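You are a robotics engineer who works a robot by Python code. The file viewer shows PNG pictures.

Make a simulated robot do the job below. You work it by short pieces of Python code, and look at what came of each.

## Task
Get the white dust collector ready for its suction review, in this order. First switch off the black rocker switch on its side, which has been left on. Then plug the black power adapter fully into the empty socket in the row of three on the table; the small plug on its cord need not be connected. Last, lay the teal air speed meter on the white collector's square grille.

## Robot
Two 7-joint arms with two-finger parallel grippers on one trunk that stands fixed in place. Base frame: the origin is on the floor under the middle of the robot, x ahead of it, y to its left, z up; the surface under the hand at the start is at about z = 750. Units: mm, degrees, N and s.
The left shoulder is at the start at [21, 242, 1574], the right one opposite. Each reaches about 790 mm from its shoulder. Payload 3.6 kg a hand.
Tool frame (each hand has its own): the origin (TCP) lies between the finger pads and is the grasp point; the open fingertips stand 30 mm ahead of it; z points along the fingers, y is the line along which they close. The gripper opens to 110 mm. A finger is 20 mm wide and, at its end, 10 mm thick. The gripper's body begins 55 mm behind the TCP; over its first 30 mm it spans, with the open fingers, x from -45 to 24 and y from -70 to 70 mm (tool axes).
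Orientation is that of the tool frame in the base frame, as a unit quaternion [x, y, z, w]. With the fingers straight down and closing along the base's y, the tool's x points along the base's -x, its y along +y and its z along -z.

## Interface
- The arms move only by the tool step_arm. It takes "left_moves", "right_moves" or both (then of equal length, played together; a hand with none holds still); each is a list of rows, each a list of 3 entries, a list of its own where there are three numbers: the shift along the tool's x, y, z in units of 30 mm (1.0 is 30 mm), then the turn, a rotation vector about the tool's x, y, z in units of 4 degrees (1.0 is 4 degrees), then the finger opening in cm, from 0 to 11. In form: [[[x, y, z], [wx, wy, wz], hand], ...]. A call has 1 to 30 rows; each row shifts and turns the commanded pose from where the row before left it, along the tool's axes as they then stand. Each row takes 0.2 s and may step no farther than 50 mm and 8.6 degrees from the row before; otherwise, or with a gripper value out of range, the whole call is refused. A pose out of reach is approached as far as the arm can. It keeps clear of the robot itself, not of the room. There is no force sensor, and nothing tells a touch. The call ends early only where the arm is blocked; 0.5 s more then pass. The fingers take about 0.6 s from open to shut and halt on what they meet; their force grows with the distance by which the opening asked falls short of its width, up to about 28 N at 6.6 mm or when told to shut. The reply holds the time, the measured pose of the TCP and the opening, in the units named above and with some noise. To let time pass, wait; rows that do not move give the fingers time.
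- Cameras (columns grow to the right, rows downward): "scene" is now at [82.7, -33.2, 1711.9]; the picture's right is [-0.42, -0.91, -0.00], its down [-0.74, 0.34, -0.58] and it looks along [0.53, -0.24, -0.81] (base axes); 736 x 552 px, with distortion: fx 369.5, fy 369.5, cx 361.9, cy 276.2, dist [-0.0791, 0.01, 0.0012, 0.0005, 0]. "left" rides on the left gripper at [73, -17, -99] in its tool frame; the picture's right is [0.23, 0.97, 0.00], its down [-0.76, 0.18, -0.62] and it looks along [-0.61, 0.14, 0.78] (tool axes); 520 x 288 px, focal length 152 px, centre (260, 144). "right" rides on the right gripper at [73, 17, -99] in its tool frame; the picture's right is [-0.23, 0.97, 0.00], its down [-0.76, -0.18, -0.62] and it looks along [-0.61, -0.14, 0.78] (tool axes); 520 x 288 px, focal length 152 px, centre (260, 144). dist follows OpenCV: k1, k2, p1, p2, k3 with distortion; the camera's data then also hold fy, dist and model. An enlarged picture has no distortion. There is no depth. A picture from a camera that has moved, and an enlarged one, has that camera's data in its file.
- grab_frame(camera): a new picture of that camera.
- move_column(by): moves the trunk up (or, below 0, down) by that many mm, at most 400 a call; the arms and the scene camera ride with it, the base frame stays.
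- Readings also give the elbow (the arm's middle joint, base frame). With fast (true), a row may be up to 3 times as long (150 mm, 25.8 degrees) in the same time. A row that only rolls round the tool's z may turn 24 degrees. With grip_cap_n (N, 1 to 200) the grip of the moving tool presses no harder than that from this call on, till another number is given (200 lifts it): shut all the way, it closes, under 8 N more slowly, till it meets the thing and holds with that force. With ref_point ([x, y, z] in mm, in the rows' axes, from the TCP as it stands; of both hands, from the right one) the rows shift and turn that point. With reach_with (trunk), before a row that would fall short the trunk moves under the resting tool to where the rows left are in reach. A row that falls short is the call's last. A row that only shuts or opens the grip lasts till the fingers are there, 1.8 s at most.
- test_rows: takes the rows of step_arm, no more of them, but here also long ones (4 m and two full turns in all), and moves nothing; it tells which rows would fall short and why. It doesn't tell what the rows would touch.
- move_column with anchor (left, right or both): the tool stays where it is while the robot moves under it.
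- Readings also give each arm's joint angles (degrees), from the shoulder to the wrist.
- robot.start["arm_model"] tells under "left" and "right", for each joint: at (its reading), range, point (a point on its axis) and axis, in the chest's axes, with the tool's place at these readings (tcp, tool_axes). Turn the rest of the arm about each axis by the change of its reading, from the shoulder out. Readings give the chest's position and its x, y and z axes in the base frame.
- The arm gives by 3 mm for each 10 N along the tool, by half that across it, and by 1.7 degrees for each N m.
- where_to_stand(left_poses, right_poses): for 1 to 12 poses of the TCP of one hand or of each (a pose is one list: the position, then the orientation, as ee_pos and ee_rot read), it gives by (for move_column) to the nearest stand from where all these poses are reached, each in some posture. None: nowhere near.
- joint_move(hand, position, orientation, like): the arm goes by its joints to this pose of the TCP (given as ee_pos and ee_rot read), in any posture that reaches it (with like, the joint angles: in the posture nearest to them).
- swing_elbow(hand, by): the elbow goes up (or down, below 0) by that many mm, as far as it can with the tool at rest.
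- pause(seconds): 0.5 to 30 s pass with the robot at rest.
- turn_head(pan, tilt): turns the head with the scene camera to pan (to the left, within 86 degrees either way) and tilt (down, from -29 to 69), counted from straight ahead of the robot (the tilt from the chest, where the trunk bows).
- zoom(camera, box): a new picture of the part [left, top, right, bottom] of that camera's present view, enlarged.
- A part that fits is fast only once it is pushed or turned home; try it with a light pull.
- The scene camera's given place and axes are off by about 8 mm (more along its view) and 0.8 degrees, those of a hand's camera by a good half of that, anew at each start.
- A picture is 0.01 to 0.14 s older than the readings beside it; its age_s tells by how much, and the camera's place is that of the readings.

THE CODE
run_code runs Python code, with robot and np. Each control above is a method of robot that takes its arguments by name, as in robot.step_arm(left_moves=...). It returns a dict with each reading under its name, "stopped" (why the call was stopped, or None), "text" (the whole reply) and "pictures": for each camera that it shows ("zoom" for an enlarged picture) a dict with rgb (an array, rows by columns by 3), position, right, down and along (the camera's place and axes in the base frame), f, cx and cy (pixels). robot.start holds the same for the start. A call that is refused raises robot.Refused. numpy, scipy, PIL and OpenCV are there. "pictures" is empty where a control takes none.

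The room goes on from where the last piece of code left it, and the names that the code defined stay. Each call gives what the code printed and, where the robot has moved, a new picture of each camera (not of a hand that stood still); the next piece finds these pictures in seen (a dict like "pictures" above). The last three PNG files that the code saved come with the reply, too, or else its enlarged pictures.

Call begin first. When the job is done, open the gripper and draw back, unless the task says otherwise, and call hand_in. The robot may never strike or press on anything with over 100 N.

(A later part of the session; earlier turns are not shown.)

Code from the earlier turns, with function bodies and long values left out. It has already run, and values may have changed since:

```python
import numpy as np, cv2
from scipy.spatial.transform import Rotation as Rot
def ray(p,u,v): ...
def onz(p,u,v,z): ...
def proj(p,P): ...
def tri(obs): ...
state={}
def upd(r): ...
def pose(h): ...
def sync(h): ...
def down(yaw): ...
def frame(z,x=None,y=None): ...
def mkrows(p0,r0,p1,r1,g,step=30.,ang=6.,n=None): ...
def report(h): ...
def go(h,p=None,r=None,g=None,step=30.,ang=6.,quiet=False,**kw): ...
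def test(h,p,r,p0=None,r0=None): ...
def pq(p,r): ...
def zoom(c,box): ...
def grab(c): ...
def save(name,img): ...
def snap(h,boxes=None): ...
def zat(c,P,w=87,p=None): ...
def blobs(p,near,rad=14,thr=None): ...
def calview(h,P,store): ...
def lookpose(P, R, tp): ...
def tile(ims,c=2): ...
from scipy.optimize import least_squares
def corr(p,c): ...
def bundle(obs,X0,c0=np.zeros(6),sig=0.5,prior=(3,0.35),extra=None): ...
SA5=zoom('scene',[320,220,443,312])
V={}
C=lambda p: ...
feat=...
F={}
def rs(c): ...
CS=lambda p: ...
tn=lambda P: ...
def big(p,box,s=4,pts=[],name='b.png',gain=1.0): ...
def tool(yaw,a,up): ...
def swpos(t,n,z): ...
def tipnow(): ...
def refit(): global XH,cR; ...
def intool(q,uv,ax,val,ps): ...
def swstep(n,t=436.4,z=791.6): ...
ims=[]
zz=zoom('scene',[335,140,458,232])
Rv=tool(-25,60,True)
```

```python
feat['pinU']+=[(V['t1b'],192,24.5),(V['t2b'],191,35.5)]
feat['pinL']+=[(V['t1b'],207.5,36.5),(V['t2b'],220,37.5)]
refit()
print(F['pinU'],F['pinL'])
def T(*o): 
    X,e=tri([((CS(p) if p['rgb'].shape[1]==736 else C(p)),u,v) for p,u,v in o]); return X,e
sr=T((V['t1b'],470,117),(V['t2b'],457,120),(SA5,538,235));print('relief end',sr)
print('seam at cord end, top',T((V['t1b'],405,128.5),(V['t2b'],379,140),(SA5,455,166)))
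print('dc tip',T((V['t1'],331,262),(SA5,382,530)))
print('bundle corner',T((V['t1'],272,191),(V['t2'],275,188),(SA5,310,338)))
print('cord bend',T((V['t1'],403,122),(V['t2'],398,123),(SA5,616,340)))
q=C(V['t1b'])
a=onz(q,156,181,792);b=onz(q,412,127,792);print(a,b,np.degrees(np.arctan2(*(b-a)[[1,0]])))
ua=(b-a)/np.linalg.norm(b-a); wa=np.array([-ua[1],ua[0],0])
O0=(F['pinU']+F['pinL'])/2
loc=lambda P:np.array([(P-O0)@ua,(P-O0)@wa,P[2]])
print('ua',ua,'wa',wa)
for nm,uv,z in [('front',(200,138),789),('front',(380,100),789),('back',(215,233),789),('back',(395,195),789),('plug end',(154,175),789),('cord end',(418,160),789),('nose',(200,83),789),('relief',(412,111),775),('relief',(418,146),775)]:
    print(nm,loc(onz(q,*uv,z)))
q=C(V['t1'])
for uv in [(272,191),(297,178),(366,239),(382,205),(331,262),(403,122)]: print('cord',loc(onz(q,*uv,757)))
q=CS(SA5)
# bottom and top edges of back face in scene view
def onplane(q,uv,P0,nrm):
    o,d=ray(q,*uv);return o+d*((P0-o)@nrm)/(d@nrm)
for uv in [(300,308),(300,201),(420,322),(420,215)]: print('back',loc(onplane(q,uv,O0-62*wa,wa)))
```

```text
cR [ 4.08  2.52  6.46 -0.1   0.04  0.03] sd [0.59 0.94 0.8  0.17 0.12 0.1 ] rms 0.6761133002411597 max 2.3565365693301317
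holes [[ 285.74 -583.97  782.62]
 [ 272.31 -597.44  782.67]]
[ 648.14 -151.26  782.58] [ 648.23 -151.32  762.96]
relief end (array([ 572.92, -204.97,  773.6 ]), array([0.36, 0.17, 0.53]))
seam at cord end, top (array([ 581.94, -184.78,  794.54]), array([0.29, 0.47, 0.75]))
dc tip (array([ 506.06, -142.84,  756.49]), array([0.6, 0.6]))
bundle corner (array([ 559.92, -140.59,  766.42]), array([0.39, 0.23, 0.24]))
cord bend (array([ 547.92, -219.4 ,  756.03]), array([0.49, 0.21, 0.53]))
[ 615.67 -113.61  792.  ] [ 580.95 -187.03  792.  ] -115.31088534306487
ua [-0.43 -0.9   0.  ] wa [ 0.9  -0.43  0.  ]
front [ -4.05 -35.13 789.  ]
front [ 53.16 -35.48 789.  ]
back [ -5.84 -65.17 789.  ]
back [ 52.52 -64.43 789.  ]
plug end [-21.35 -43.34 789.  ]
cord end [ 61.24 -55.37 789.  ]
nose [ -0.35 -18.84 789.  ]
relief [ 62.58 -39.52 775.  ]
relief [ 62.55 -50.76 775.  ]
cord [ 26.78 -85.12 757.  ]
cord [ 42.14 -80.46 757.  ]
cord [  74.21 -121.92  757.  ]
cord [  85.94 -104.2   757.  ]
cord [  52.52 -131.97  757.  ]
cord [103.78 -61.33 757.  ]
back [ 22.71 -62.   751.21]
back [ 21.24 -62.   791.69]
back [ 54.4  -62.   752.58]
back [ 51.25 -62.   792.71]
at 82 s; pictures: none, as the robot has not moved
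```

```python
va=np.array([0,0,1.])
O0=(F['pinU']+F['pinL'])/2
r=go('right',[540,-380,980],Rv)
r=go('right',r=Rv*Rot.from_euler('z',90,degrees=True),ang=8)
r=go('right',r=tool(-10,65,False),ang=8)
sync('left')
for tilt in (0,10,20):
    RL=frame([0,0,-1],x=-ua)*Rot.from_euler('y',-tilt,degrees=True)
    PL=O0+40*ua-50.2*wa+26*va
    print(tilt,PL,RL.apply([0,0,1]))
    test('left',PL+[0,0,80],RL);test('left',PL,RL)
    print(robot.where_to_stand(left_poses=[pq(PL,RL),pq(PL+[0,0,80],RL)])['text'])
```

```text
right pos [ 539.7 -380.6  979.7] err [-0.3 -0.6 -0.3] rot err [ 0.18  0.15 -0.08] gap 110.1 j [  93.8   69.3  -59.6  118.1  108.5 -121.9  -71.3]
right pos [ 540.6 -382.2  978.6] err [ 0.6 -2.2 -1.4] rot err [-0.06 -0.03 -0.03] gap 110.1 j [  98.5   70.4  -65.2  118.   107.7 -118.8   17.3]
right pos [ 541.2 -380.9  980.2] err [ 1.2 -0.9  0.2] rot err [-0.02 -0.28 -0.11] gap 110.1 j [ 101.7   72.3  -67.8  114.1  112.7 -110.9   85.5]
0 [ 585.7  -165.99  798.77] [ 0.  0. -1.]
left hand would fall short: row 9 (row 9: joint 2 at its end (1 is at the shoulder); short by 29.0 mm and 5.0 degrees; no clear posture reaches the last pose from here; it does with the tool turned by [-13.0, -27.0, 0.0] degrees about the base axes; with reach_with the robot looks for a place from which the rows are in reach)
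left hand would fall short: row 10 (row 10: joint 2 at its end (1 is at the shoulder); short by 34.0 mm and 6.0 degrees; the last pose is in reach with the trunk moved by -150.0 mm; with reach_with the robot looks for a place from which the rows are in reach)
by: None
10 [ 585.7  -165.99  798.77] [-0.07 -0.16 -0.98]
left hand would fall short: row 9 (row 9: joint 2 at its end (1 is at the shoulder); short by 18.0 mm and 3.0 degrees; the last pose is in reach with the trunk moved by -100.0 mm; with reach_with the robot looks for a place from which the rows are in reach)
left hand would fall short: row 10 (row 10: joint 2 at its end (1 is at the shoulder); short by 23.0 mm and 4.0 degrees; the last pose is in reach with the trunk moved by -100.0 mm; with reach_with the robot looks for a place from which the rows are in reach)
by: None
20 [ 585.7  -165.99  798.77] [-0.15 -0.31 -0.94]
left hand would fall short: row 9 (row 9: joint 2 at its end (1 is at the shoulder); short by 8.0 mm and 1.0 degrees; the last pose is in reach with the trunk moved by -50.0 mm; with reach_with the robot looks for a place from which the rows are in reach)
left hand would fall short: row 10 (row 10: joint 2 at its end (1 is at the shoulder); short by 13.0 mm and 2.0 degrees; the last pose is in reach with the trunk moved by -150.0 mm; with reach_with the robot looks for a place from which the rows are in reach)
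by: None
at 89 s; pictures: scene, right
```

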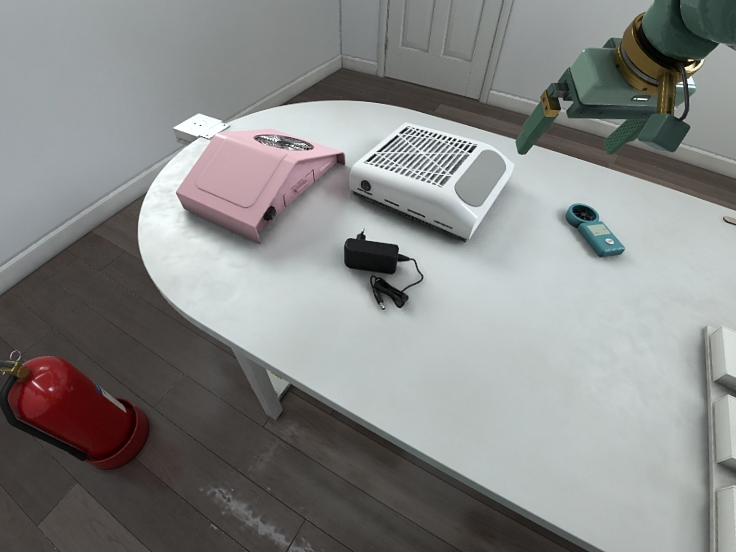

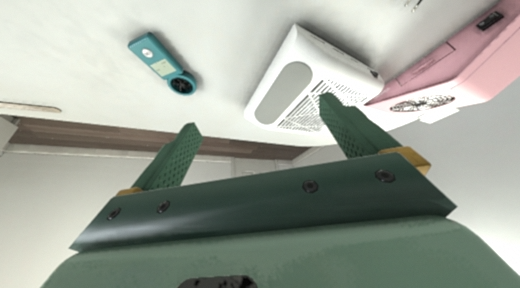

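```python
RL=frame([0,0,-1],x=-ua)
for p in ([470,-110],[490,-110],[450,-130]):
    print(p); test('left',p+[880],RL);test('left',p+[799],RL)
RR=frame([0,0,-1],x=ua)
PR=O0+24*ua-50.2*wa+27*va
print(PR)
t=test('right',PR+[0,0,90],RR)
if 'every row' in t['text']:
    r=go('right',PR+[0,0,120],RR,g=6)
    r=go('right',PR+[0,0,45],RR,step=15); upd(robot.pause(seconds=0.5));report('right');print(state['right_elbow'])
    zz=zoom('scene',[300,170,460,320])
```

```text
[470, -110]
every row is in reach
every row is in reach
[490, -110]
every row is in reach
every row is in reach
[450, -130]
every row is in reach
every row is in reach
[ 592.54 -151.52  799.77]
every row is in reach
right pos [ 593.2 -152.7  918.6] err [ 0.66 -1.18 -1.17] rot err [0.07 0.32 0.15] gap 60.2 j [ 101.3   28.3  -74.4   83.7  131.  -129.2   35.9]
right pos [ 594.1 -151.7  843.5] err [ 1.56 -0.18 -1.27] rot err [0.07 0.32 0.15] gap 60.2 j [  91.5   28.3  -73.    84.3  118.5 -122.    30.4]
right pos [ 593.6 -154.9  843.3] err [ 1.06 -3.38 -1.47] rot err [0.19 0.12 0.15] gap 60.2 j [  91.5   28.4  -73.    84.4  118.6 -122.    30.4]
[397.8, -365.7, 1001.7]
at 94 s; pictures: scene, right, 217_zoom.png
```

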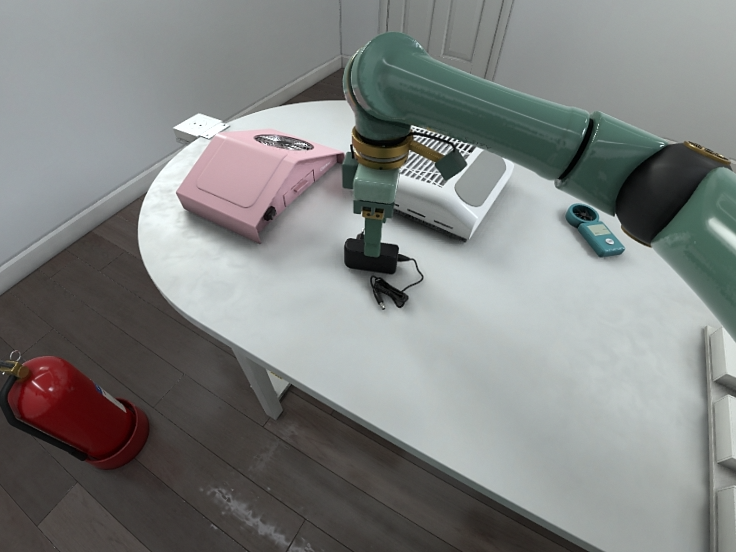

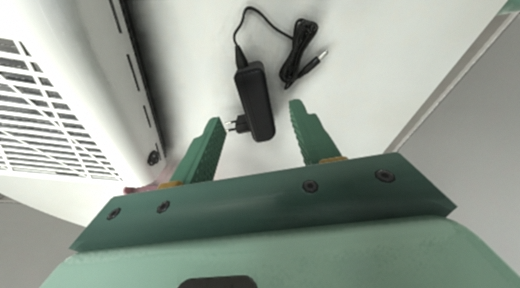

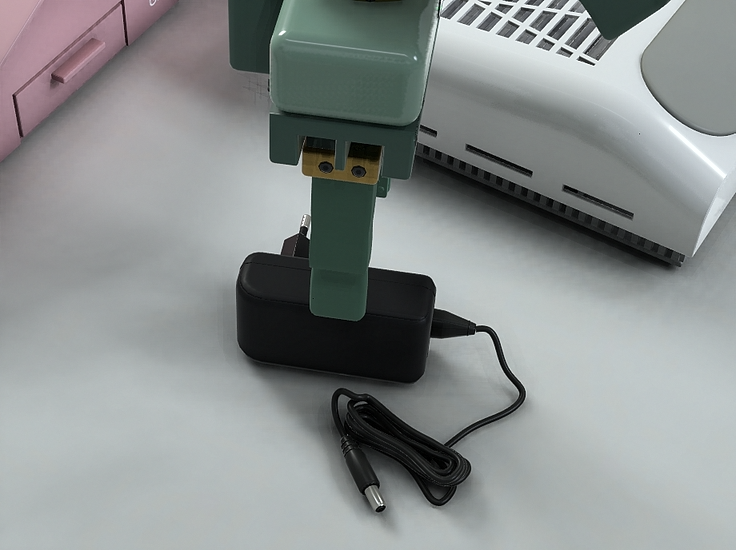

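```python
r=go('right',PR+[0,0,25],RR,g=4.6,step=10)
r=go('right',PR+[0,0,1.5],RR,step=8)
r=go('right',g=0)
r=go('right',PR+[0,0,40],RR,step=8)
upd(robot.pause(seconds=0.7));report('right')
zz=zoom('scene',[300,170,460,320])
```

```text
right pos [ 594.  -152.5  822.7] err [ 1.46 -0.98 -2.07] rot err [-0.04 -0.16  0.15] gap 46.6 j [  88.9   28.2  -72.7   84.1  114.7 -119.8   28.6]
right pos [ 594.5 -153.   799. ] err [ 1.96 -1.48 -2.27] rot err [-0.04 -0.16  0.15] gap 46.6 j [  86.1   27.7  -72.4   83.   110.7 -117.2   26.2]
right pos [ 593.6 -152.4  800.8] err [ 1.06 -0.88 -0.47] rot err [0.   0.   0.15] gap 29.2 j [  86.1   27.7  -72.5   83.1  110.8 -117.2   26.4]
right pos [ 595.1 -151.   838.5] err [ 2.56  0.52 -1.27] rot err [0.   0.   0.15] gap 29.2 j [  91.1   28.2  -73.4   84.4  117.4 -121.    30.1]
right pos [ 595.1 -151.1  838.6] err [ 2.56  0.42 -1.17] rot err [0.   0.   0.15] gap 29.2 j [  91.1   28.2  -73.4   84.4  117.4 -121.    30.1]
at 98 s; pictures: scene, right, 224_zoom.png
```

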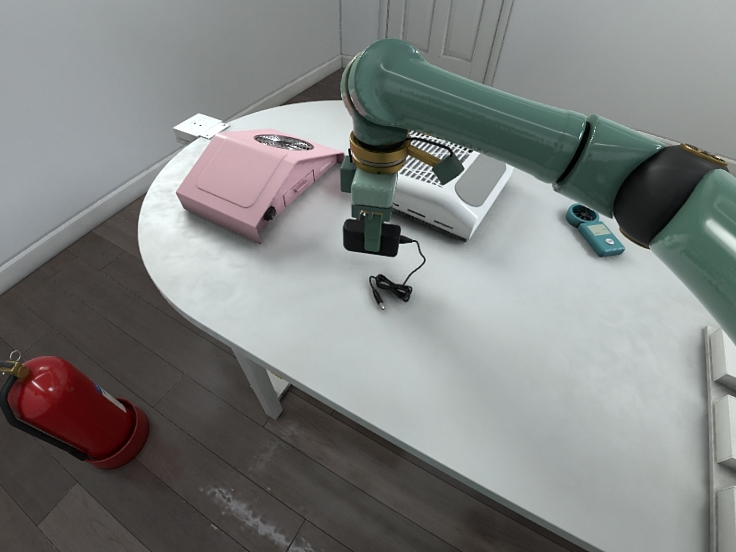

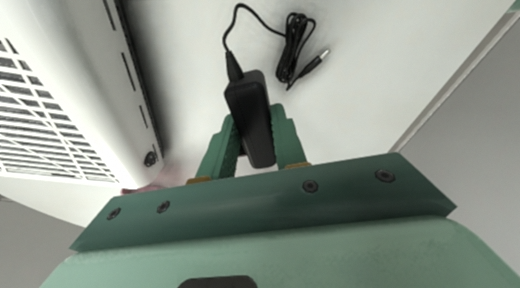

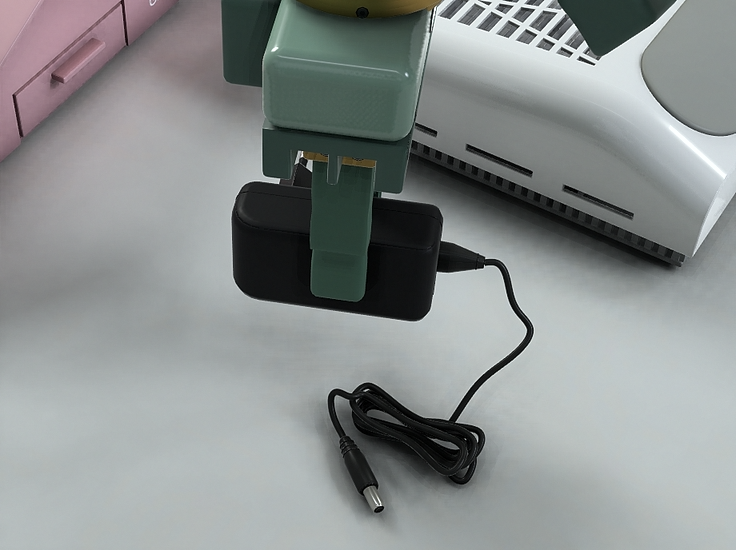

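```python
PN=np.array([488,-85,PR[2]])
r=go('right',PN+[0,0,40],RR,step=12)
upd(robot.pause(seconds=0.7));report('right')
zz=zoom('scene',[240,200,480,420])
```

```text
right pos [488.6 -86.4 839.3] err [ 0.6  -1.4  -0.47] rot err [-0.04 -0.16  0.15] gap 29.2 j [  93.    27.7  -80.5  107.7  120.2 -119.1   54. ]
right pos [489.  -86.5 839.3] err [ 1.   -1.5  -0.47] rot err [0.   0.   0.15] gap 29.2 j [  93.    27.7  -80.5  107.6  120.2 -119.1   53.9]
at 101 s; pictures: scene, right, 228_zoom.png
```

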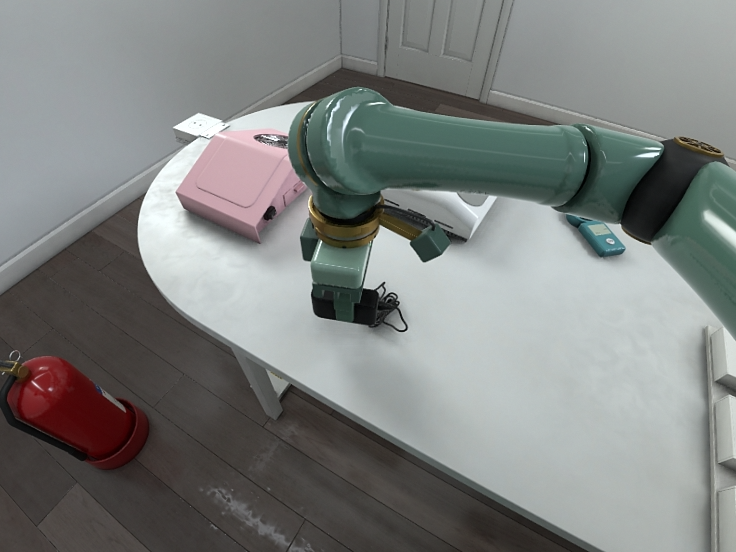

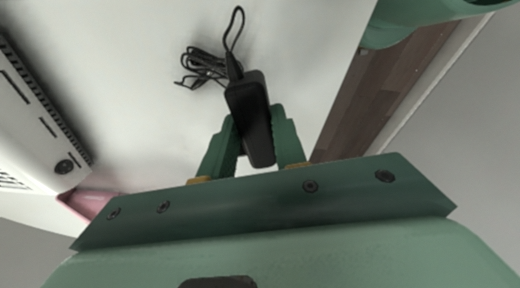

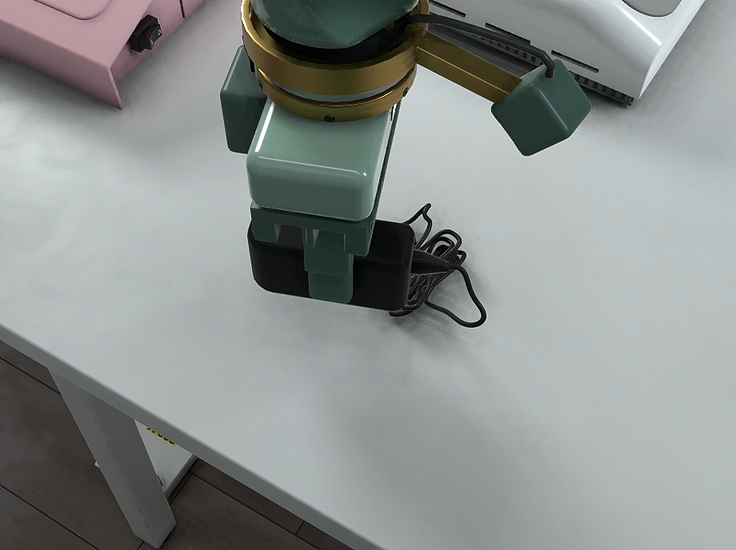

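```python
zz=zoom('right',[160,0,320,120]);q=C(zz)
pts=[proj(q,PN*[1,1,0]+[0,0,752]+a*ua+b*wa) for a in(-45,0,38) for b in(-15,15)]
big(zz,[0,0,520,288],2,pts=pts,gain=1.6)
```

```text
at 101 s; pictures: b.png
```

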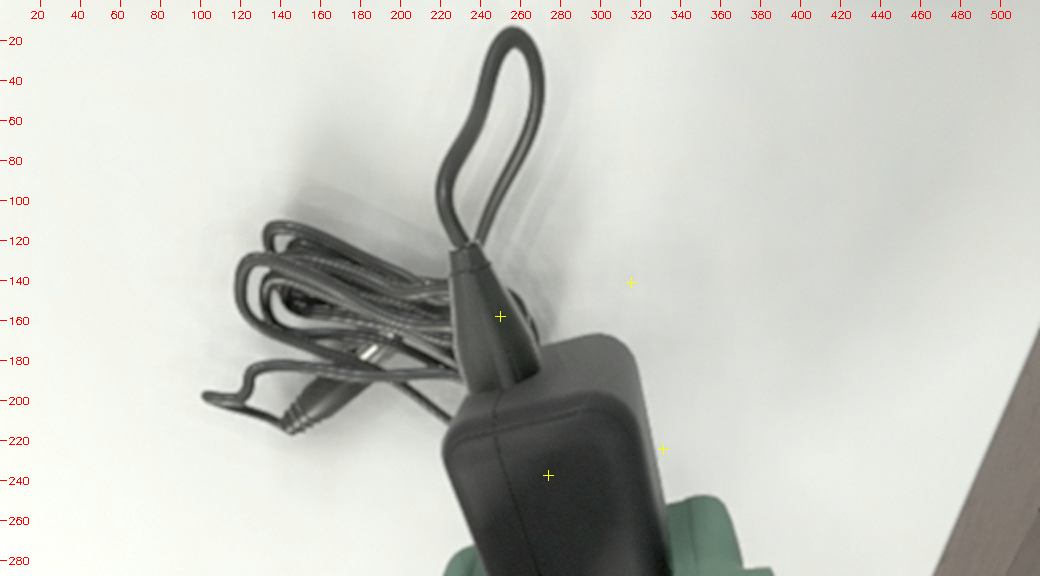

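```python
PN=np.array([535,-35,PR[2]])
test('left',PN+16*ua+[0,0,80],RL);test('left',PN+16*ua,RL)
t=test('right',PN+[0,0,25],RR)
if 'every row' in t['text']:
    r=go('right',PN+[0,0,25],RR,step=10)
    upd(robot.pause(seconds=0.7));report('right')
    zz=zoom('right',[160,0,340,140]);q=C(zz)
    pts=[proj(q,PN*[1,1,0]+[0,0,752]+a*ua+b*wa) for a in(-45,0,38) for b in(-15,15)]
    big(zz,[0,0,520,288],2,pts=pts,gain=1.6)
```

```text
left hand would fall short: row 7 (row 7: the arm would meet the other arm; short by 36.0 mm and 9.0 degrees; the last pose is in reach with the trunk moved by -150.0 mm; with reach_with the robot looks for a place from which the rows are in reach)
left hand would fall short: row 8 (row 8: the arm would meet the other arm; short by 41.0 mm and 9.0 degrees; the last pose is in reach with the trunk moved by 150.0 mm; with reach_with the robot looks for a place from which the rows are in reach)
every row is in reach
right pos [536.5 -34.7 822.8] err [ 1.5   0.3  -1.97] rot err [0.   0.   0.15] gap 29.2 j [  91.    15.7  -78.8   89.5  115.7 -119.2   47.2]
right pos [536.4 -34.7 822.8] err [ 1.4   0.3  -1.97] rot err [0.   0.   0.15] gap 29.2 j [  90.9   15.7  -78.8   89.5  115.7 -119.2   47.2]
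at 104 s; pictures: scene, right, b.png
```

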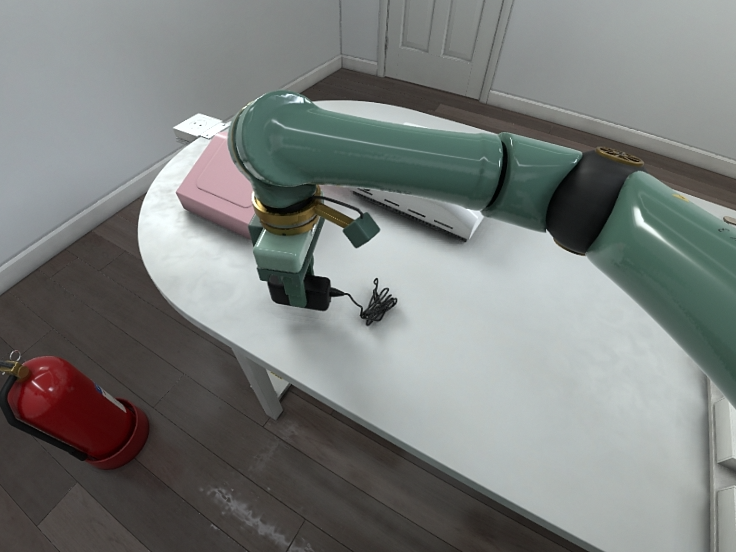

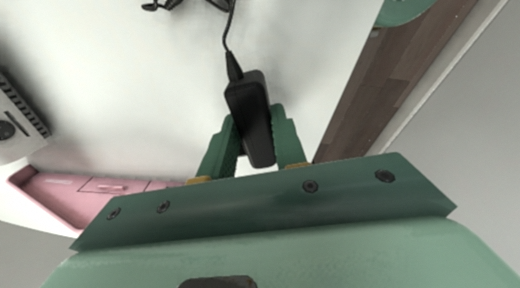

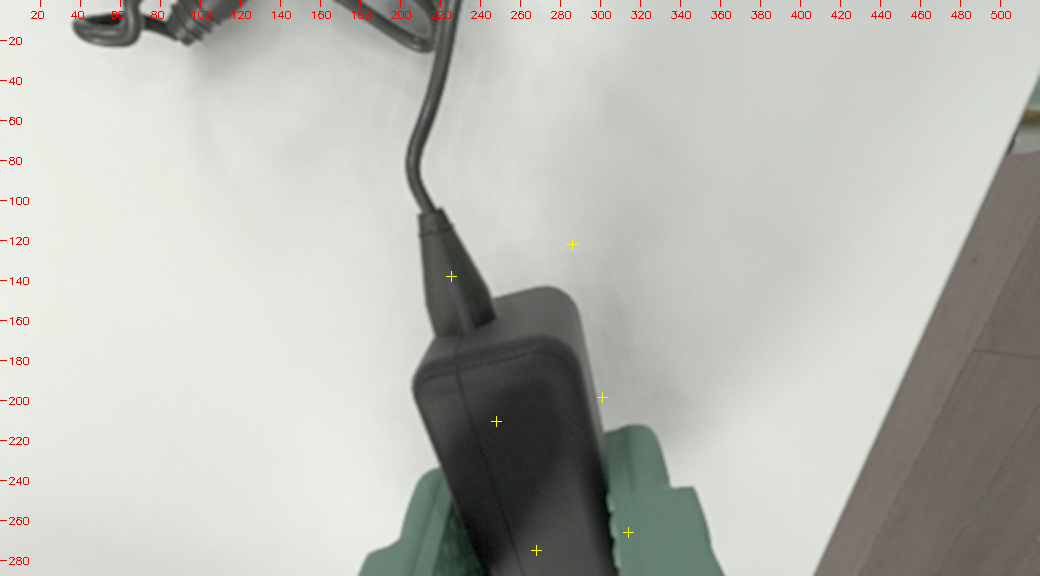

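```python
r=go('right',PN+[0,0,6],RR,step=8)
r=go('right',PN+[0,0,1.2],RR,step=3); robot.pause(seconds=0.5)
r=go('right',g=5)
r=go('right',PN+[0,0,60],RR,step=15)
robot.pause(seconds=0.5)
V['n1']=zat('right',PN+[0,0,-20],w=170)
r=go('right',[500,-330,950],RR,g=7)
V['ns']=zoom('scene',[240,240,420,375])
test('left',PN+16*ua+[0,0,80],RL);test('left',PN+16*ua,RL)
save('t.png',tile([big(V['n1'],[0,0,520,288],2,name=None,gain=1.6),V['ns']['rgb']],1))
```

```text
right pos [536.1 -34.5 805. ] err [ 1.1   0.5  -0.77] rot err [0.   0.   0.15] gap 29.2 j [  88.7   15.4  -79.    88.8  112.5 -117.6   45.7]
right pos [536.5 -35.8 800.4] err [ 1.5  -0.8  -0.57] rot err [0.   0.   0.15] gap 29.2 j [  88.    15.7  -78.9   88.7  111.6 -117.1   45. ]
right pos [536.4 -35.5 799.6] err [ 1.4  -0.5  -1.37] rot err [0.   0.   0.15] gap 50.5 j [  88.    15.5  -79.    88.5  111.7 -117.1   45. ]
right pos [533.6 -35.3 858.7] err [-1.4  -0.3  -1.07] rot err [-0.04 -0.16  0.15] gap 50.5 j [  96.3   16.   -79.5   90.4  121.9 -120.8   49.5]
right pos [ 499.6 -332.5  947.6] err [-0.4 -2.5 -2.4] rot err [ 0.16 -0.04  0.15] gap 70.4 j [ 102.    63.4  -70.7  108.3  142.5 -133.3   29.5]
every row is in reach
every row is in reach
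at 111 s; pictures: scene, right, t.png
```

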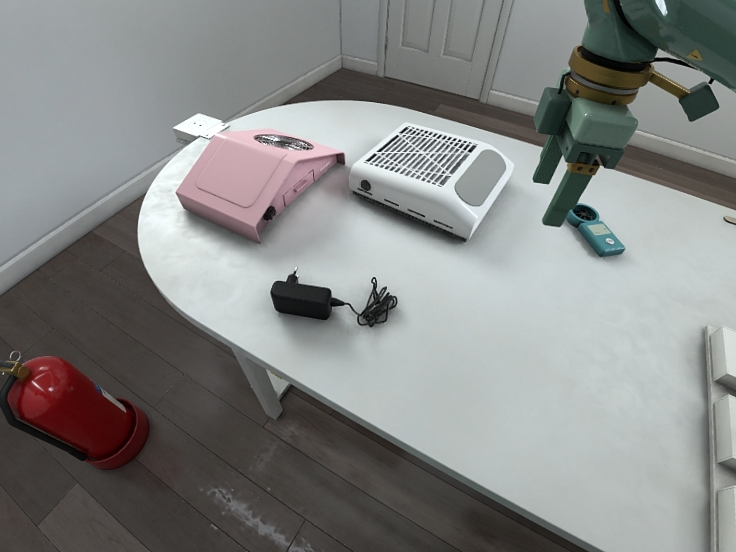

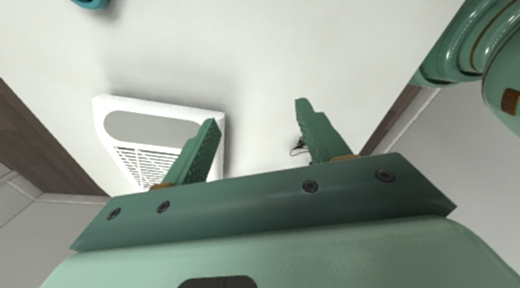

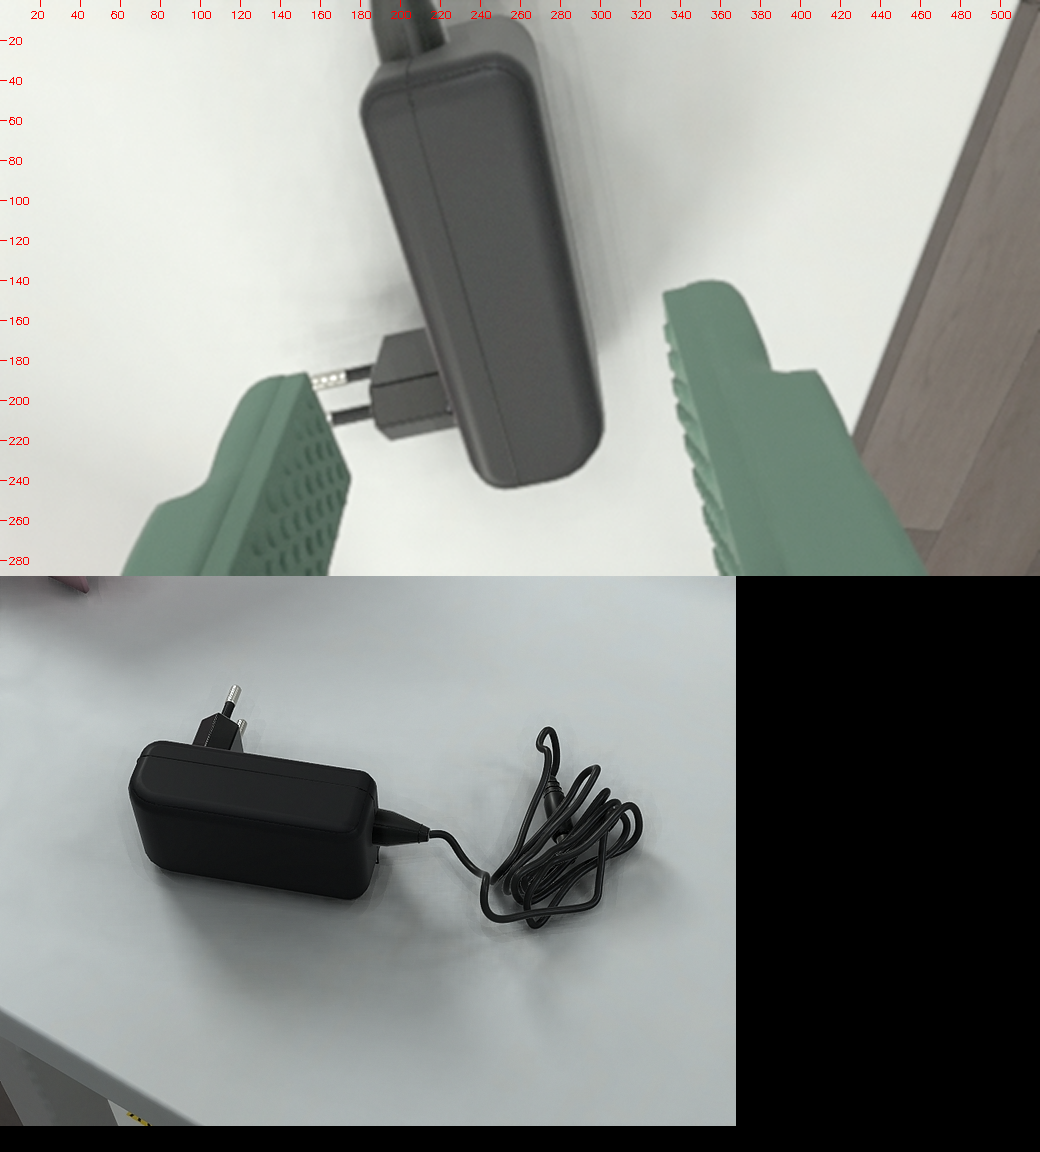

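```python
O1=O0+(PN-PR)
q=CS(V['ns'])
print('pinU',onz(q,237,110,782.5),'pinL',onz(q,243,143.5,763),'expected',O1)
print('relief',onz(q,429,258,773.5),'exp',sr[0]+PN-PR)
q=C(V['n1']);a=onz(q,258,238,794.5);b=onz(q,205,48,794.5);print(np.degrees(np.arctan2(*(b-a)[[1,0]])),(a-O1)@wa,(b-O1)@wa)
q=C(V['t1b']);a=onz(q,165,179,794.5);b=onz(q,400,129.5,794.5);print(np.degrees(np.arctan2(*(b-a)[[1,0]])),(a-O0)@wa,(b-O0)@wa)
# adapter frame columns: u,w,v
def AF(u,w):
    u=np.array(u,float);u/=np.linalg.norm(u);w=np.array(w,float);w-=u*(w@u);w/=np.linalg.norm(w)
    return Rot.from_matrix(np.column_stack([u,w,np.cross(u,w)]))
gL_p=np.array([42,-50.2,25]);gL_r=frame([0,0,-1],x=[-1,0,0])
TILT=15
gR_r=frame([0,1,0],x=[-1,0,0])*Rot.from_euler('y',-TILT,degrees=True)
print('right z in adapter',gR_r.apply([0,0,1]))
gR_p=np.array([2,-58,0])
def hand(O,A,gp,gr): return O+A.apply(gp),A*gr
for O,yaw,ph in [([430,-90,830],0,45),([430,-120,830],0,45),([450,-100,850],-15,50),([430,-120,850],-20,55)]:
    A=Rot.from_euler('z',yaw,degrees=True)*AF([1,0,0],[0,np.cos(np.radians(ph)),-np.sin(np.radians(ph))])
    pl,rl=hand(np.array(O),A,gL_p,gL_r);pr,rr=hand(np.array(O),A,gR_p,gR_r)
    print(O,yaw,ph,pl,pr);test('left',pl,rl);test('right',pr,rr)
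PL=O1+42*ua-50.2*wa+25*va
r=go('left',PL+[0,0,130],RL,g=7);robot.pause(seconds=0.5)
V['l1']=zat('left',O1-20*wa,w=130)
print(r['text'])
```

```text
pinU [592.07 -35.08 782.5 ] pinL [592.6  -35.14 763.  ] expected [590.64 -34.77 772.77]
relief [516.78 -88.38 773.5 ] exp [515.38 -88.45 773.6 ]
-115.58714886478404 -44.550541700052655 -44.91077019747303
-115.32756890478774 -45.620008948230634 -45.64148398839818
right z in adapter [0.26 0.97 0.  ]
[430, -90, 830] 0 45 [ 472.   -107.82  883.17] [ 432.   -131.01  871.01]
every row is in reach
every row is in reach
[430, -120, 830] 0 45 [ 472.   -137.82  883.17] [ 432.   -161.01  871.01]
every row is in reach
every row is in reach
[450, -100, 850] -15 50 [ 487.17 -123.54  904.53] [ 442.28 -136.53  894.43]
every row is in reach
every row is in reach
[430, -120, 850] -20 55 [ 466.62 -142.18  905.46] [ 420.5  -151.95  897.51]
every row is in reach
right hand would fall short: row 7 (row 7: joint 4 at its end (1 is at the shoulder); short by 21.0 mm and 10.0 degrees; the last pose is in reach with the trunk moved by 50.0 mm; with reach_with the robot looks for a place from which the rows are in reach)
left pos [527.1 -51.6 927.3] err [-0.2  -0.33 -0.47] rot err [ 0.33  0.34 -0.01] gap 69.8 j [  98.5   -1.8  -69.1   76.6  131.4 -140.1   13.6]
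t: 115.7
left_ee_pos: [527.1, -51.6, 927.3]
left_ee_rot: [0.845, 0.535, -0.001, -0.004]
left_finger_gap: 69.8
left_joint angles: [98.5, -1.8, -69.1, 76.6, 131.4, -140.1, 13.6]
left_elbow: [429.1, 205.6, 1032.9]
right_ee_pos: [499.8, -332.2, 948.1]
right_ee_rot: [-0.536, 0.844, 0.0, 0.0]
right_finger_gap: 70.4
right_joint angles: [102.0, 63.2, -70.8, 108.2, 142.4, -133.4, 29.7]
right_elbow: [284.4, -509.4, 1062.3]
left joints allow a turn about the tool's z of: [200.0, -200.0]
trunk travel left (down, up): [-180.0, 583.0]
chest position: [99.1, 0.1, 1067.5]
chest axes: [[0.9614, 0.0001, -0.2752], [-0.0001, 1.0, 0.0001], [0.2752, -0.0001, 0.9614]]
head pan, tilt: [-15.1, 49.9]
at 116 s; pictures: scene, left, 262_zoom.png
```

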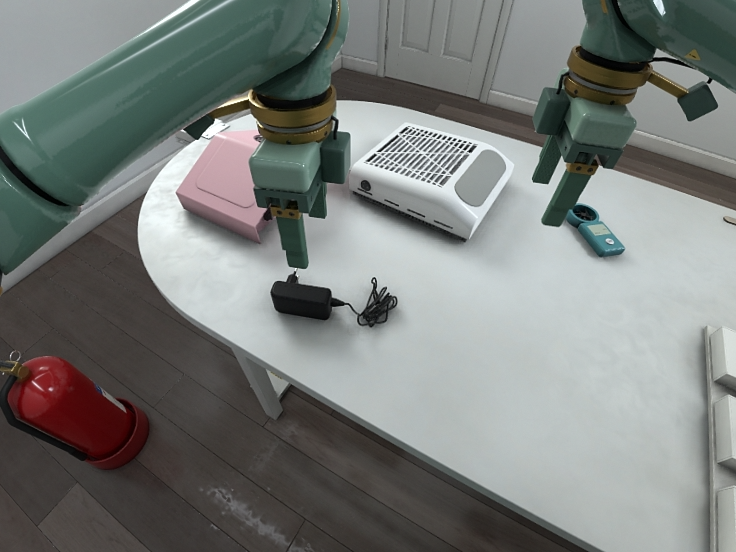

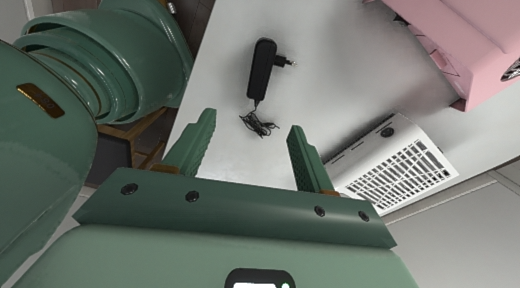

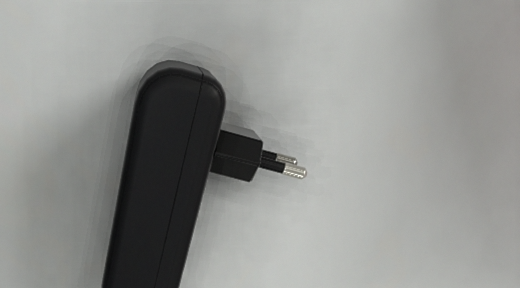

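```python
V['l1s']=zat('left',F['O'],w=87)
PL=PL+1.0*wa
r=go('left',PL+[0,0,50],RL,step=15);robot.pause(seconds=0.5)
V['l2']=zat('left',O1-10*wa,w=110);V['l2s']=zat('left',F['O'],w=87)
V['l2f']=zoom('left',[170,90,340,184]);Pl2=pose('left')
save('t.png',tile([V[k]['rgb'] for k in ['l1','l1s','l2','l2s','l2f']]))
```

```text
left pos [528.7 -52.6 847.7] err [ 0.49 -0.9  -0.07] rot err [0.29 0.18 0.15] gap 69.8 j [  86.9   -1.7  -68.7   77.3  116.  -134.8    7. ]
at 119 s; pictures: scene, left, t.png
```

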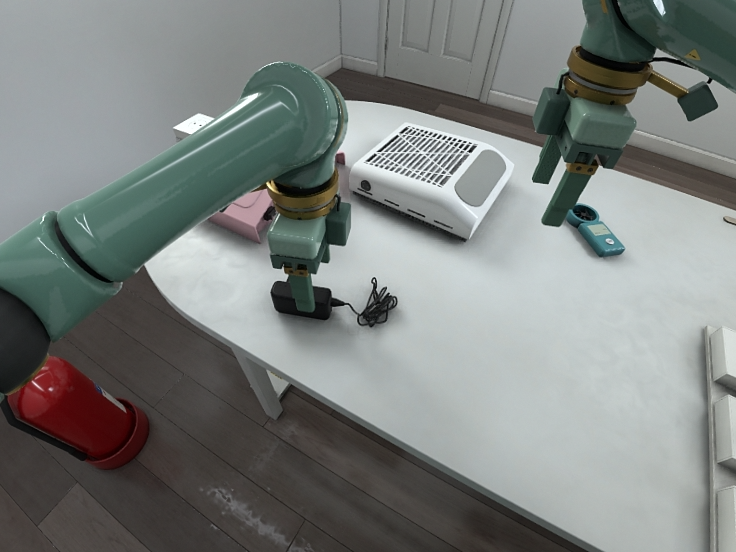

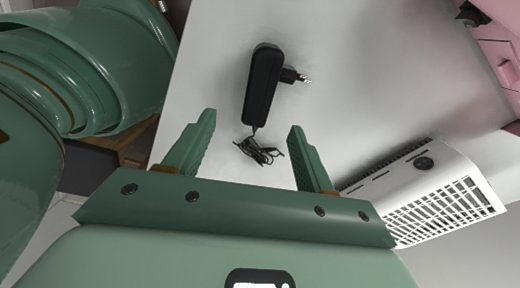

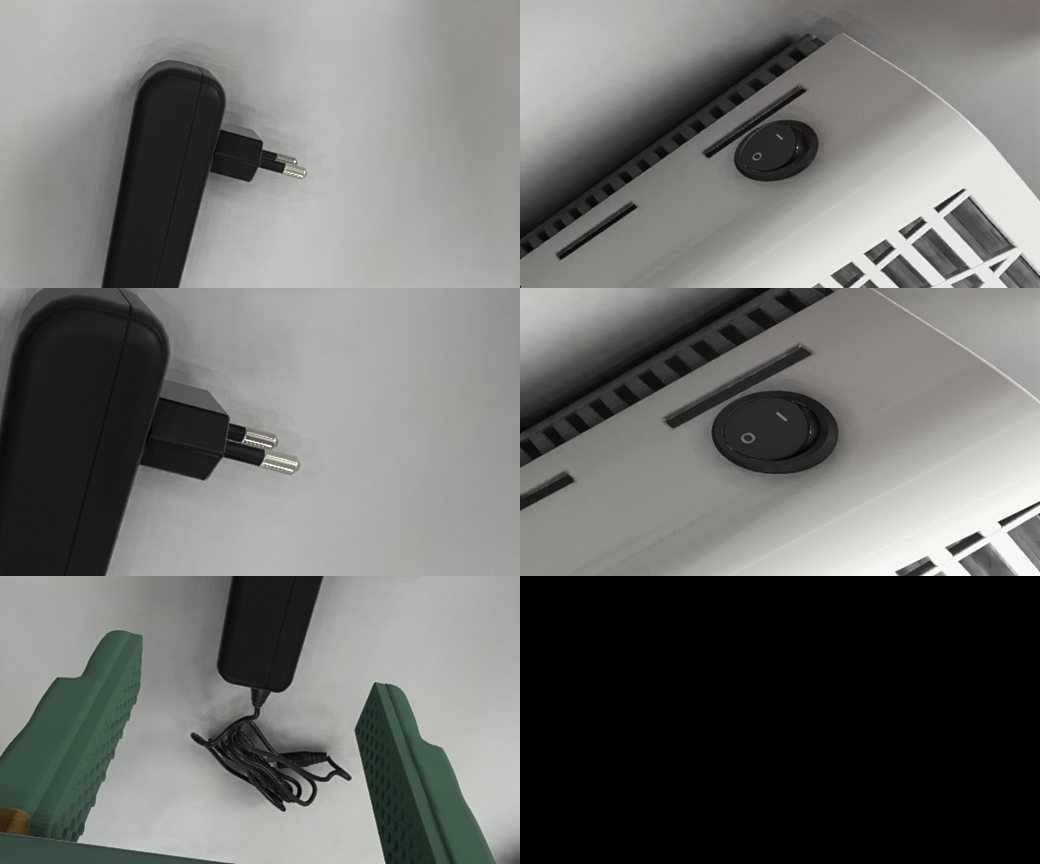

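```python
pu=F['pinU']+PN-PR+1.2*wa;pl_=F['pinL']+PN-PR+1.2*wa
tp=lambda ps,v:ps[0]+ps[1].apply(v)
# tool pose belonging to a picture, from the nominal mount
def mount(h):
    p=robot.start['pictures'][h];P=np.array(robot.start[h+'_ee_pos']);R=Rot.from_quat(robot.start[h+'_ee_rot'])
    return P,R
MNT={}
for h,s in (('left',-1),('right',1)):
    p=grab(h); r_=upd(robot.pause(seconds=0.5)); 
    al=np.array([-0.6063,-s*0.1422,0.7824]);rt=np.array([-s*0.2283,0.9736,0]);dn=np.cross(al,rt)
    MNT[h]=(np.array([73,s*17,-99.]),Rot.from_matrix(np.column_stack([rt,dn,al])))
def toolof(h,p):
    Rc=Rot.from_matrix(np.column_stack([p['right'],p['down'],p['along']]));R=Rc*MNT[h][1].inv()
    return np.array(p['position'])-R.apply(MNT[h][0]),R
print(toolof('left',V['l2f'])[0],Pl2[0],np.degrees((toolof('left',V['l2f'])[1]*Pl2[1].inv()).as_rotvec()))
ps=toolof('left',V['l2f'])
obsL=[(V['l1'],pu,(307,174)),(V['l1'],pl_,(298,162)),(V['l1s'],F['slotA'],(186,154.5)),(V['l1s'],F['slotB'],(284,89)),(V['l1s'],F['gc'],(447,188)),
(V['l2'],pu,(300,178)),(V['l2'],pl_,(278,154)),(V['l2s'],F['slotA'],(147,135)),(V['l2s'],F['slotB'],(287,61.5)),
(V['l2f'],tp(ps,[10,-35,30]),(142,59)),(V['l2f'],tp(ps,[10,35,30]),(375,107)),(V['l2f'],tp(ps,[-10,35,30]),(356,153))]
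def rl_(c):
    o=[]
    for p,X,uv in obsL:
        q=corr(p,c);o+=list((proj(q,X)-uv)/p['f']*np.linalg.norm(X-q['position']))
    return np.r_[o,c[:3]/3,c[3:]/0.35]
s=least_squares(rl_,np.zeros(6));cL=s.x;print(cL,s.fun)
CL=lambda p:corr(p,cL)
r=go('left',PL+[0,0,25],RL,g=5,step=10)
r=go('left',PL+[0,0,0.5],RL,step=8)
r=go('left',g=0)
r=go('left',PL+[0,0,30],RL,step=8)
upd(robot.pause(seconds=0.5))
V['l3']=zoom('left',[170,10,400,137])
```

```text
[529.59 -52.26 845.88] [528.7 -52.6 847.7] [-0.06  0.09 -0.15]
[ 2.97 -3.49 -0.23 -0.15  0.44  0.26] [-0.89 -0.74 -1.33 -0.3  -0.55 -0.56 -0.11 -1.43 -0.18 -0.25 -0.82  1.1
 -0.86  0.89  0.53  1.78  0.88  1.75  3.27 -1.07  0.53 -1.68 -0.17 -0.64
  0.99 -1.16 -0.08 -0.43  1.25  0.75]
left pos [528.8 -52.6 823.2] err [ 0.59 -0.9   0.43] rot err [ 0.29  0.18 -0.01] gap 50.1 j [  83.    -2.4  -67.4   76.4  111.1 -134.3    4.8]
left pos [528.2 -51.9 798.8] err [-0.01 -0.2   0.53] rot err [ 0.29  0.18 -0.01] gap 50.1 j [  79.8   -2.5  -67.2   75.5  106.  -131.8    1.5]
left pos [527.8 -53.2 798. ] err [-0.41 -1.5  -0.27] rot err [ 0.45  0.15 -0.01] gap 29.5 j [  79.8   -2.5  -67.3   75.6  105.9 -131.8    1.5]
left pos [527.9 -52.9 827.6] err [-0.31 -1.2  -0.17] rot err [ 0.33  0.34 -0.01] gap 29.5 j [  84.1   -2.   -68.    76.7  112.5 -134.1    5.2]
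at 124 s; pictures: scene, left, 283_zoom.png
```

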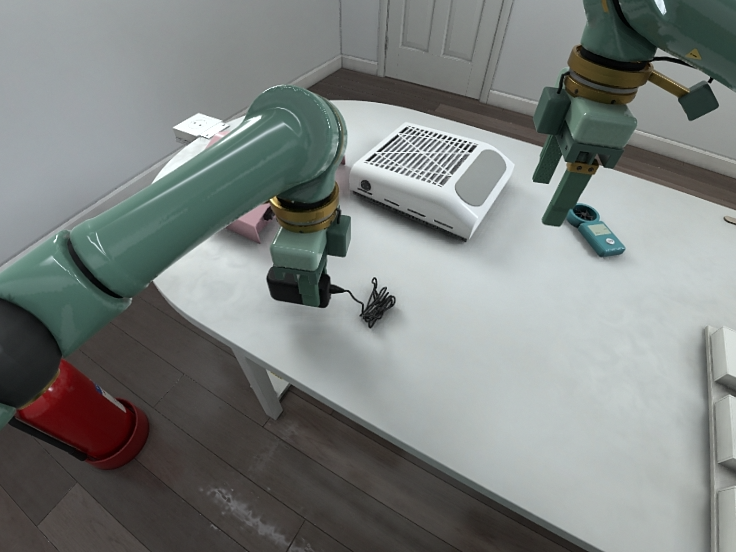

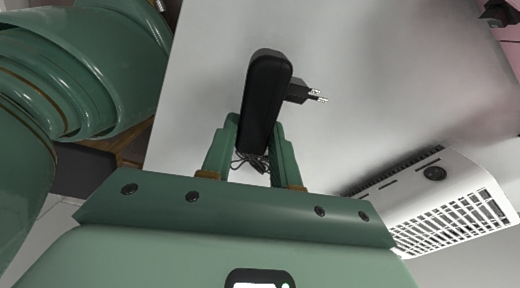

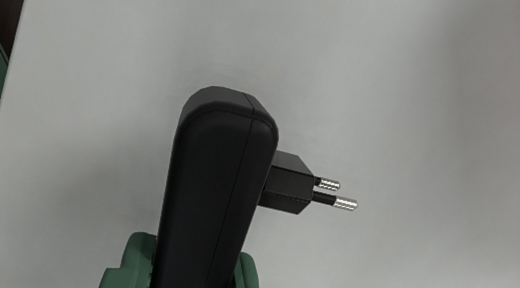

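```python
OH=np.array([435,-120,805.])
AH=AF([1,0,0],[0,np.cos(np.radians(45)),-np.sin(np.radians(45))])
plh,rlh=hand(OH,AH,gL_p,gL_r);prh,rrh=hand(OH,AH,gR_p,gR_r)
pre=prh-rrh.apply([0,0,100])
print(plh,prh,pre)
t1=test('left',plh,rlh);t2=test('right',pre,rrh)
if 'every row' in t1['text']:
    r=go('left',plh,rlh,step=10,ang=5);print(state['left_elbow'])
    t2=test('right',pre,rrh)
    if 'every row' in t2['text']:
        r=go('right',pre,rrh,g=7,step=20,ang=6);print(state['right_elbow'])
        upd(robot.pause(seconds=0.7))
        test('right',prh,rrh)
```

```text
[ 477.   -137.82  858.17] [ 437.   -161.01  846.01] [ 411.12 -229.31  914.31]
every row is in reach
every row is in reach
left pos [ 476.1 -138.7  859.1] err [-0.9  -0.88  0.93] rot err [0.08 0.07 0.47] gap 29.5 j [ 69.    5.3 -59.6  97.8  89.7 -86.   99.8]
[377.1, 245.0, 886.4]
every row is in reach
right pos [ 413.1 -230.4  913.9] err [ 1.98 -1.09 -0.41] rot err [-0.14  0.01 -0.15] gap 70.4 j [ 79.5  89.9 -67.9 137.7 122.4 -51.8  58. ]
[149.0, -553.4, 1061.0]
every row is in reach
at 134 s; pictures: scene, right, left
```

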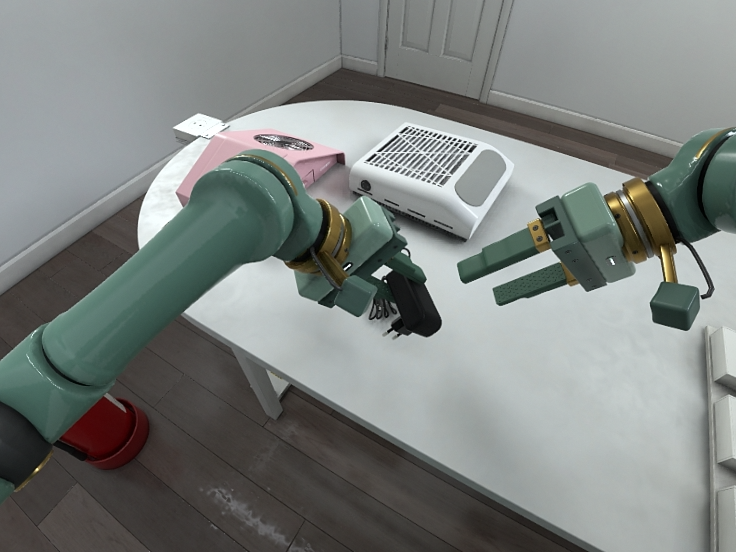

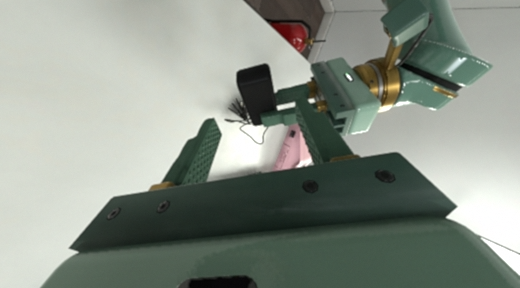

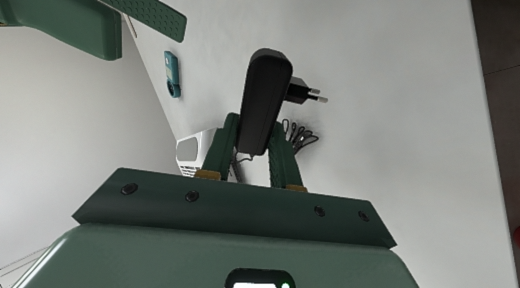

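```python
def avgpose(h,n=6):
    Ps=[];Rs=[]
    for i in range(n):
        upd(robot.pause(seconds=0.5));p,R=pose(h);Ps.append(p);Rs.append(R.as_quat())
    return np.mean(Ps,0),Rot.from_quat(Rs).mean()
def overlay(p,q,O,A,s=2,gain=1.6):
    H_,W_=p['rgb'].shape[:2]
    im=big(p,[0,0,W_,H_],s,name=None,gain=gain)
    P=lambda v:tuple(int(round(x)) for x in proj(q,O+A.apply(v))*s)
    cs=[[u,w,v] for u in(-21.5,61.5) for w in(-35.3,-65) for v in(-22.2,22.2)]
    for a in cs:
        for b in cs:
            if sum(x!=y for x,y in zip(a,b))==1: cv2.line(im,P(a),P(b),(255,255,0),1)
    for v in(-9.5,9.5): cv2.line(im,P([0,0,v]),P([0,-19,v]),(255,0,0),1)
    return im
r=go('right',prh-rrh.apply([0,0,45]),rrh,step=12);robot.pause(seconds=0.5)
a=zat('right',OH+AH.apply([10,-50,0]),w=170);b=zat('scene',OH+AH.apply([10,-50,0]),w=180)
save('t.png',tile([overlay(a,C(a),OH,AH),overlay(b,CS(b),OH,AH,1)],1))
```

```text
right pos [ 426.8 -192.8  875.7] err [ 1.45 -1.05 -1.05] rot err [-0.05  0.02  0.12] gap 70.4 j [ 75.9  80.  -70.9 136.7 105.9 -48.   67.9]
at 136 s; pictures: scene, right, t.png
```

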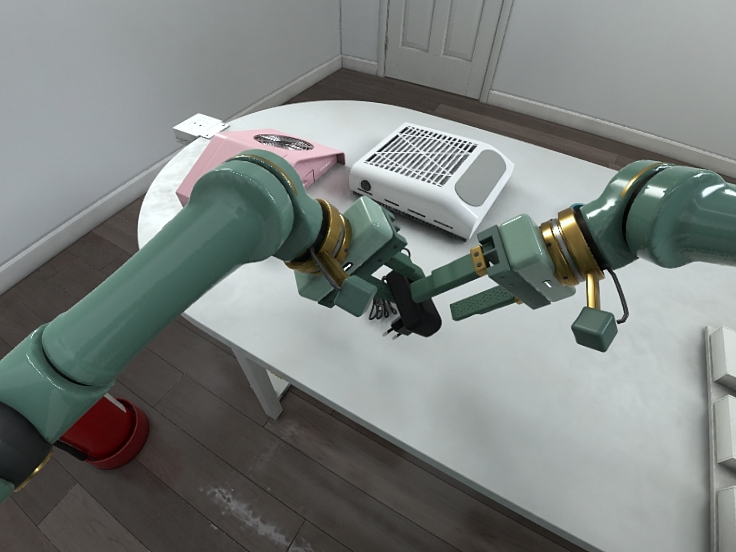

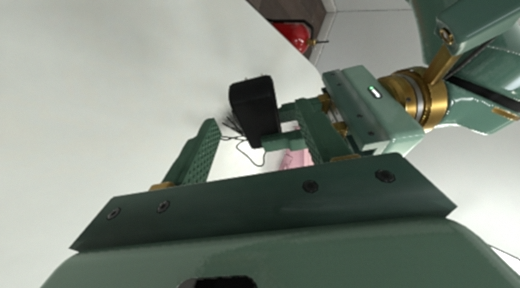

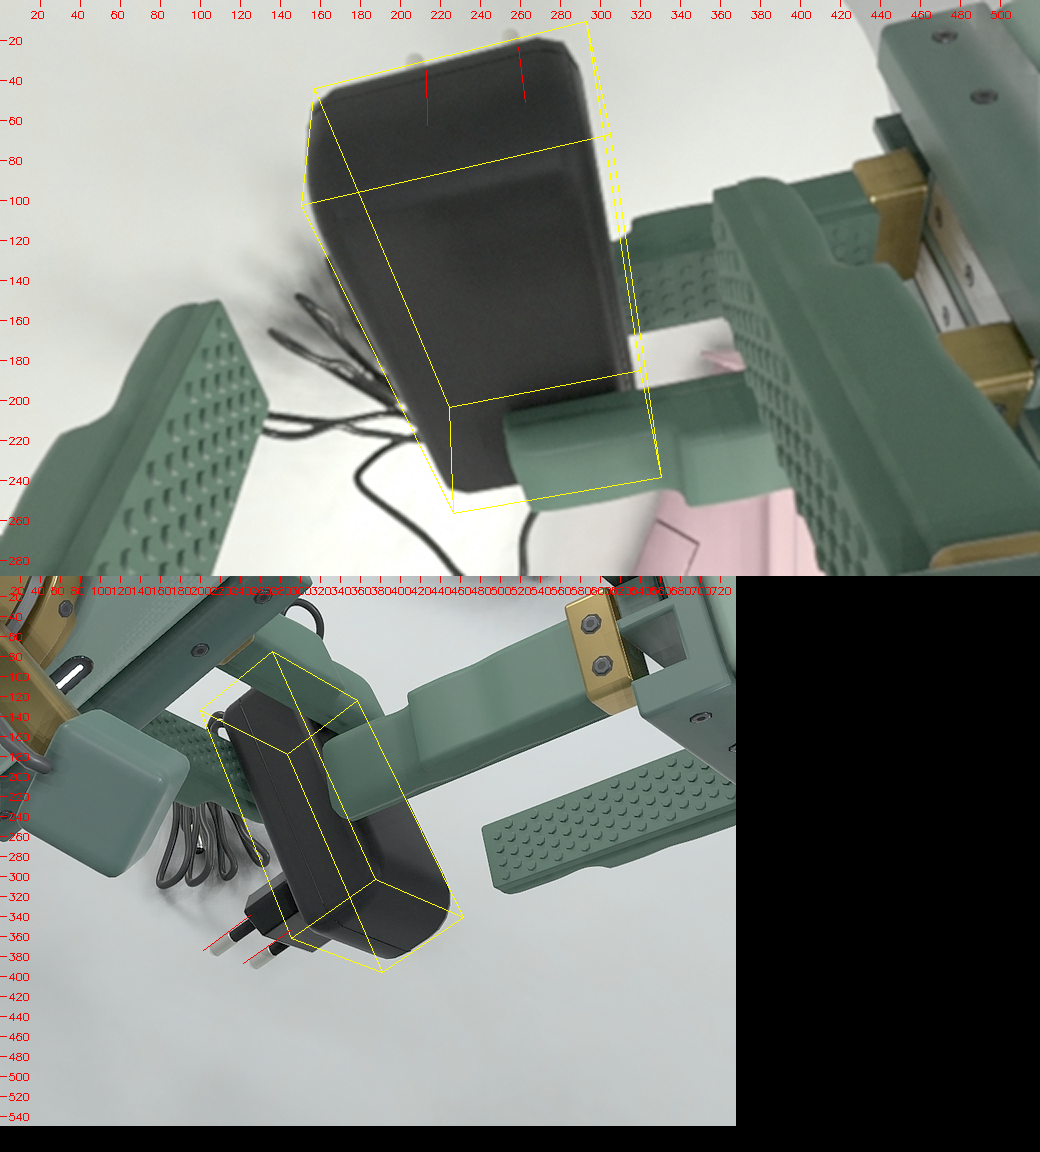

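```python
prh2=prh+AH.apply([-2.5,-1,0])
r=go('right',prh2,rrh,g=6.4,step=8);robot.pause(seconds=0.5)
a=zat('left',OH+AH.apply([10,-50,0]),w=220)
b=zat('scene',OH+AH.apply([10,-50,0]),w=180)
save('t.png',tile([a['rgb'],b['rgb']]))
```

```text
right pos [ 436.1 -163.   846.3] err [ 1.6  -1.28 -0.42] rot err [-0.03  0.11 -0.09] gap 64.5 j [ 73.   72.4 -73.2 134.7  93.8 -46.6  75.4]
at 138 s; pictures: scene, right, t.png
```

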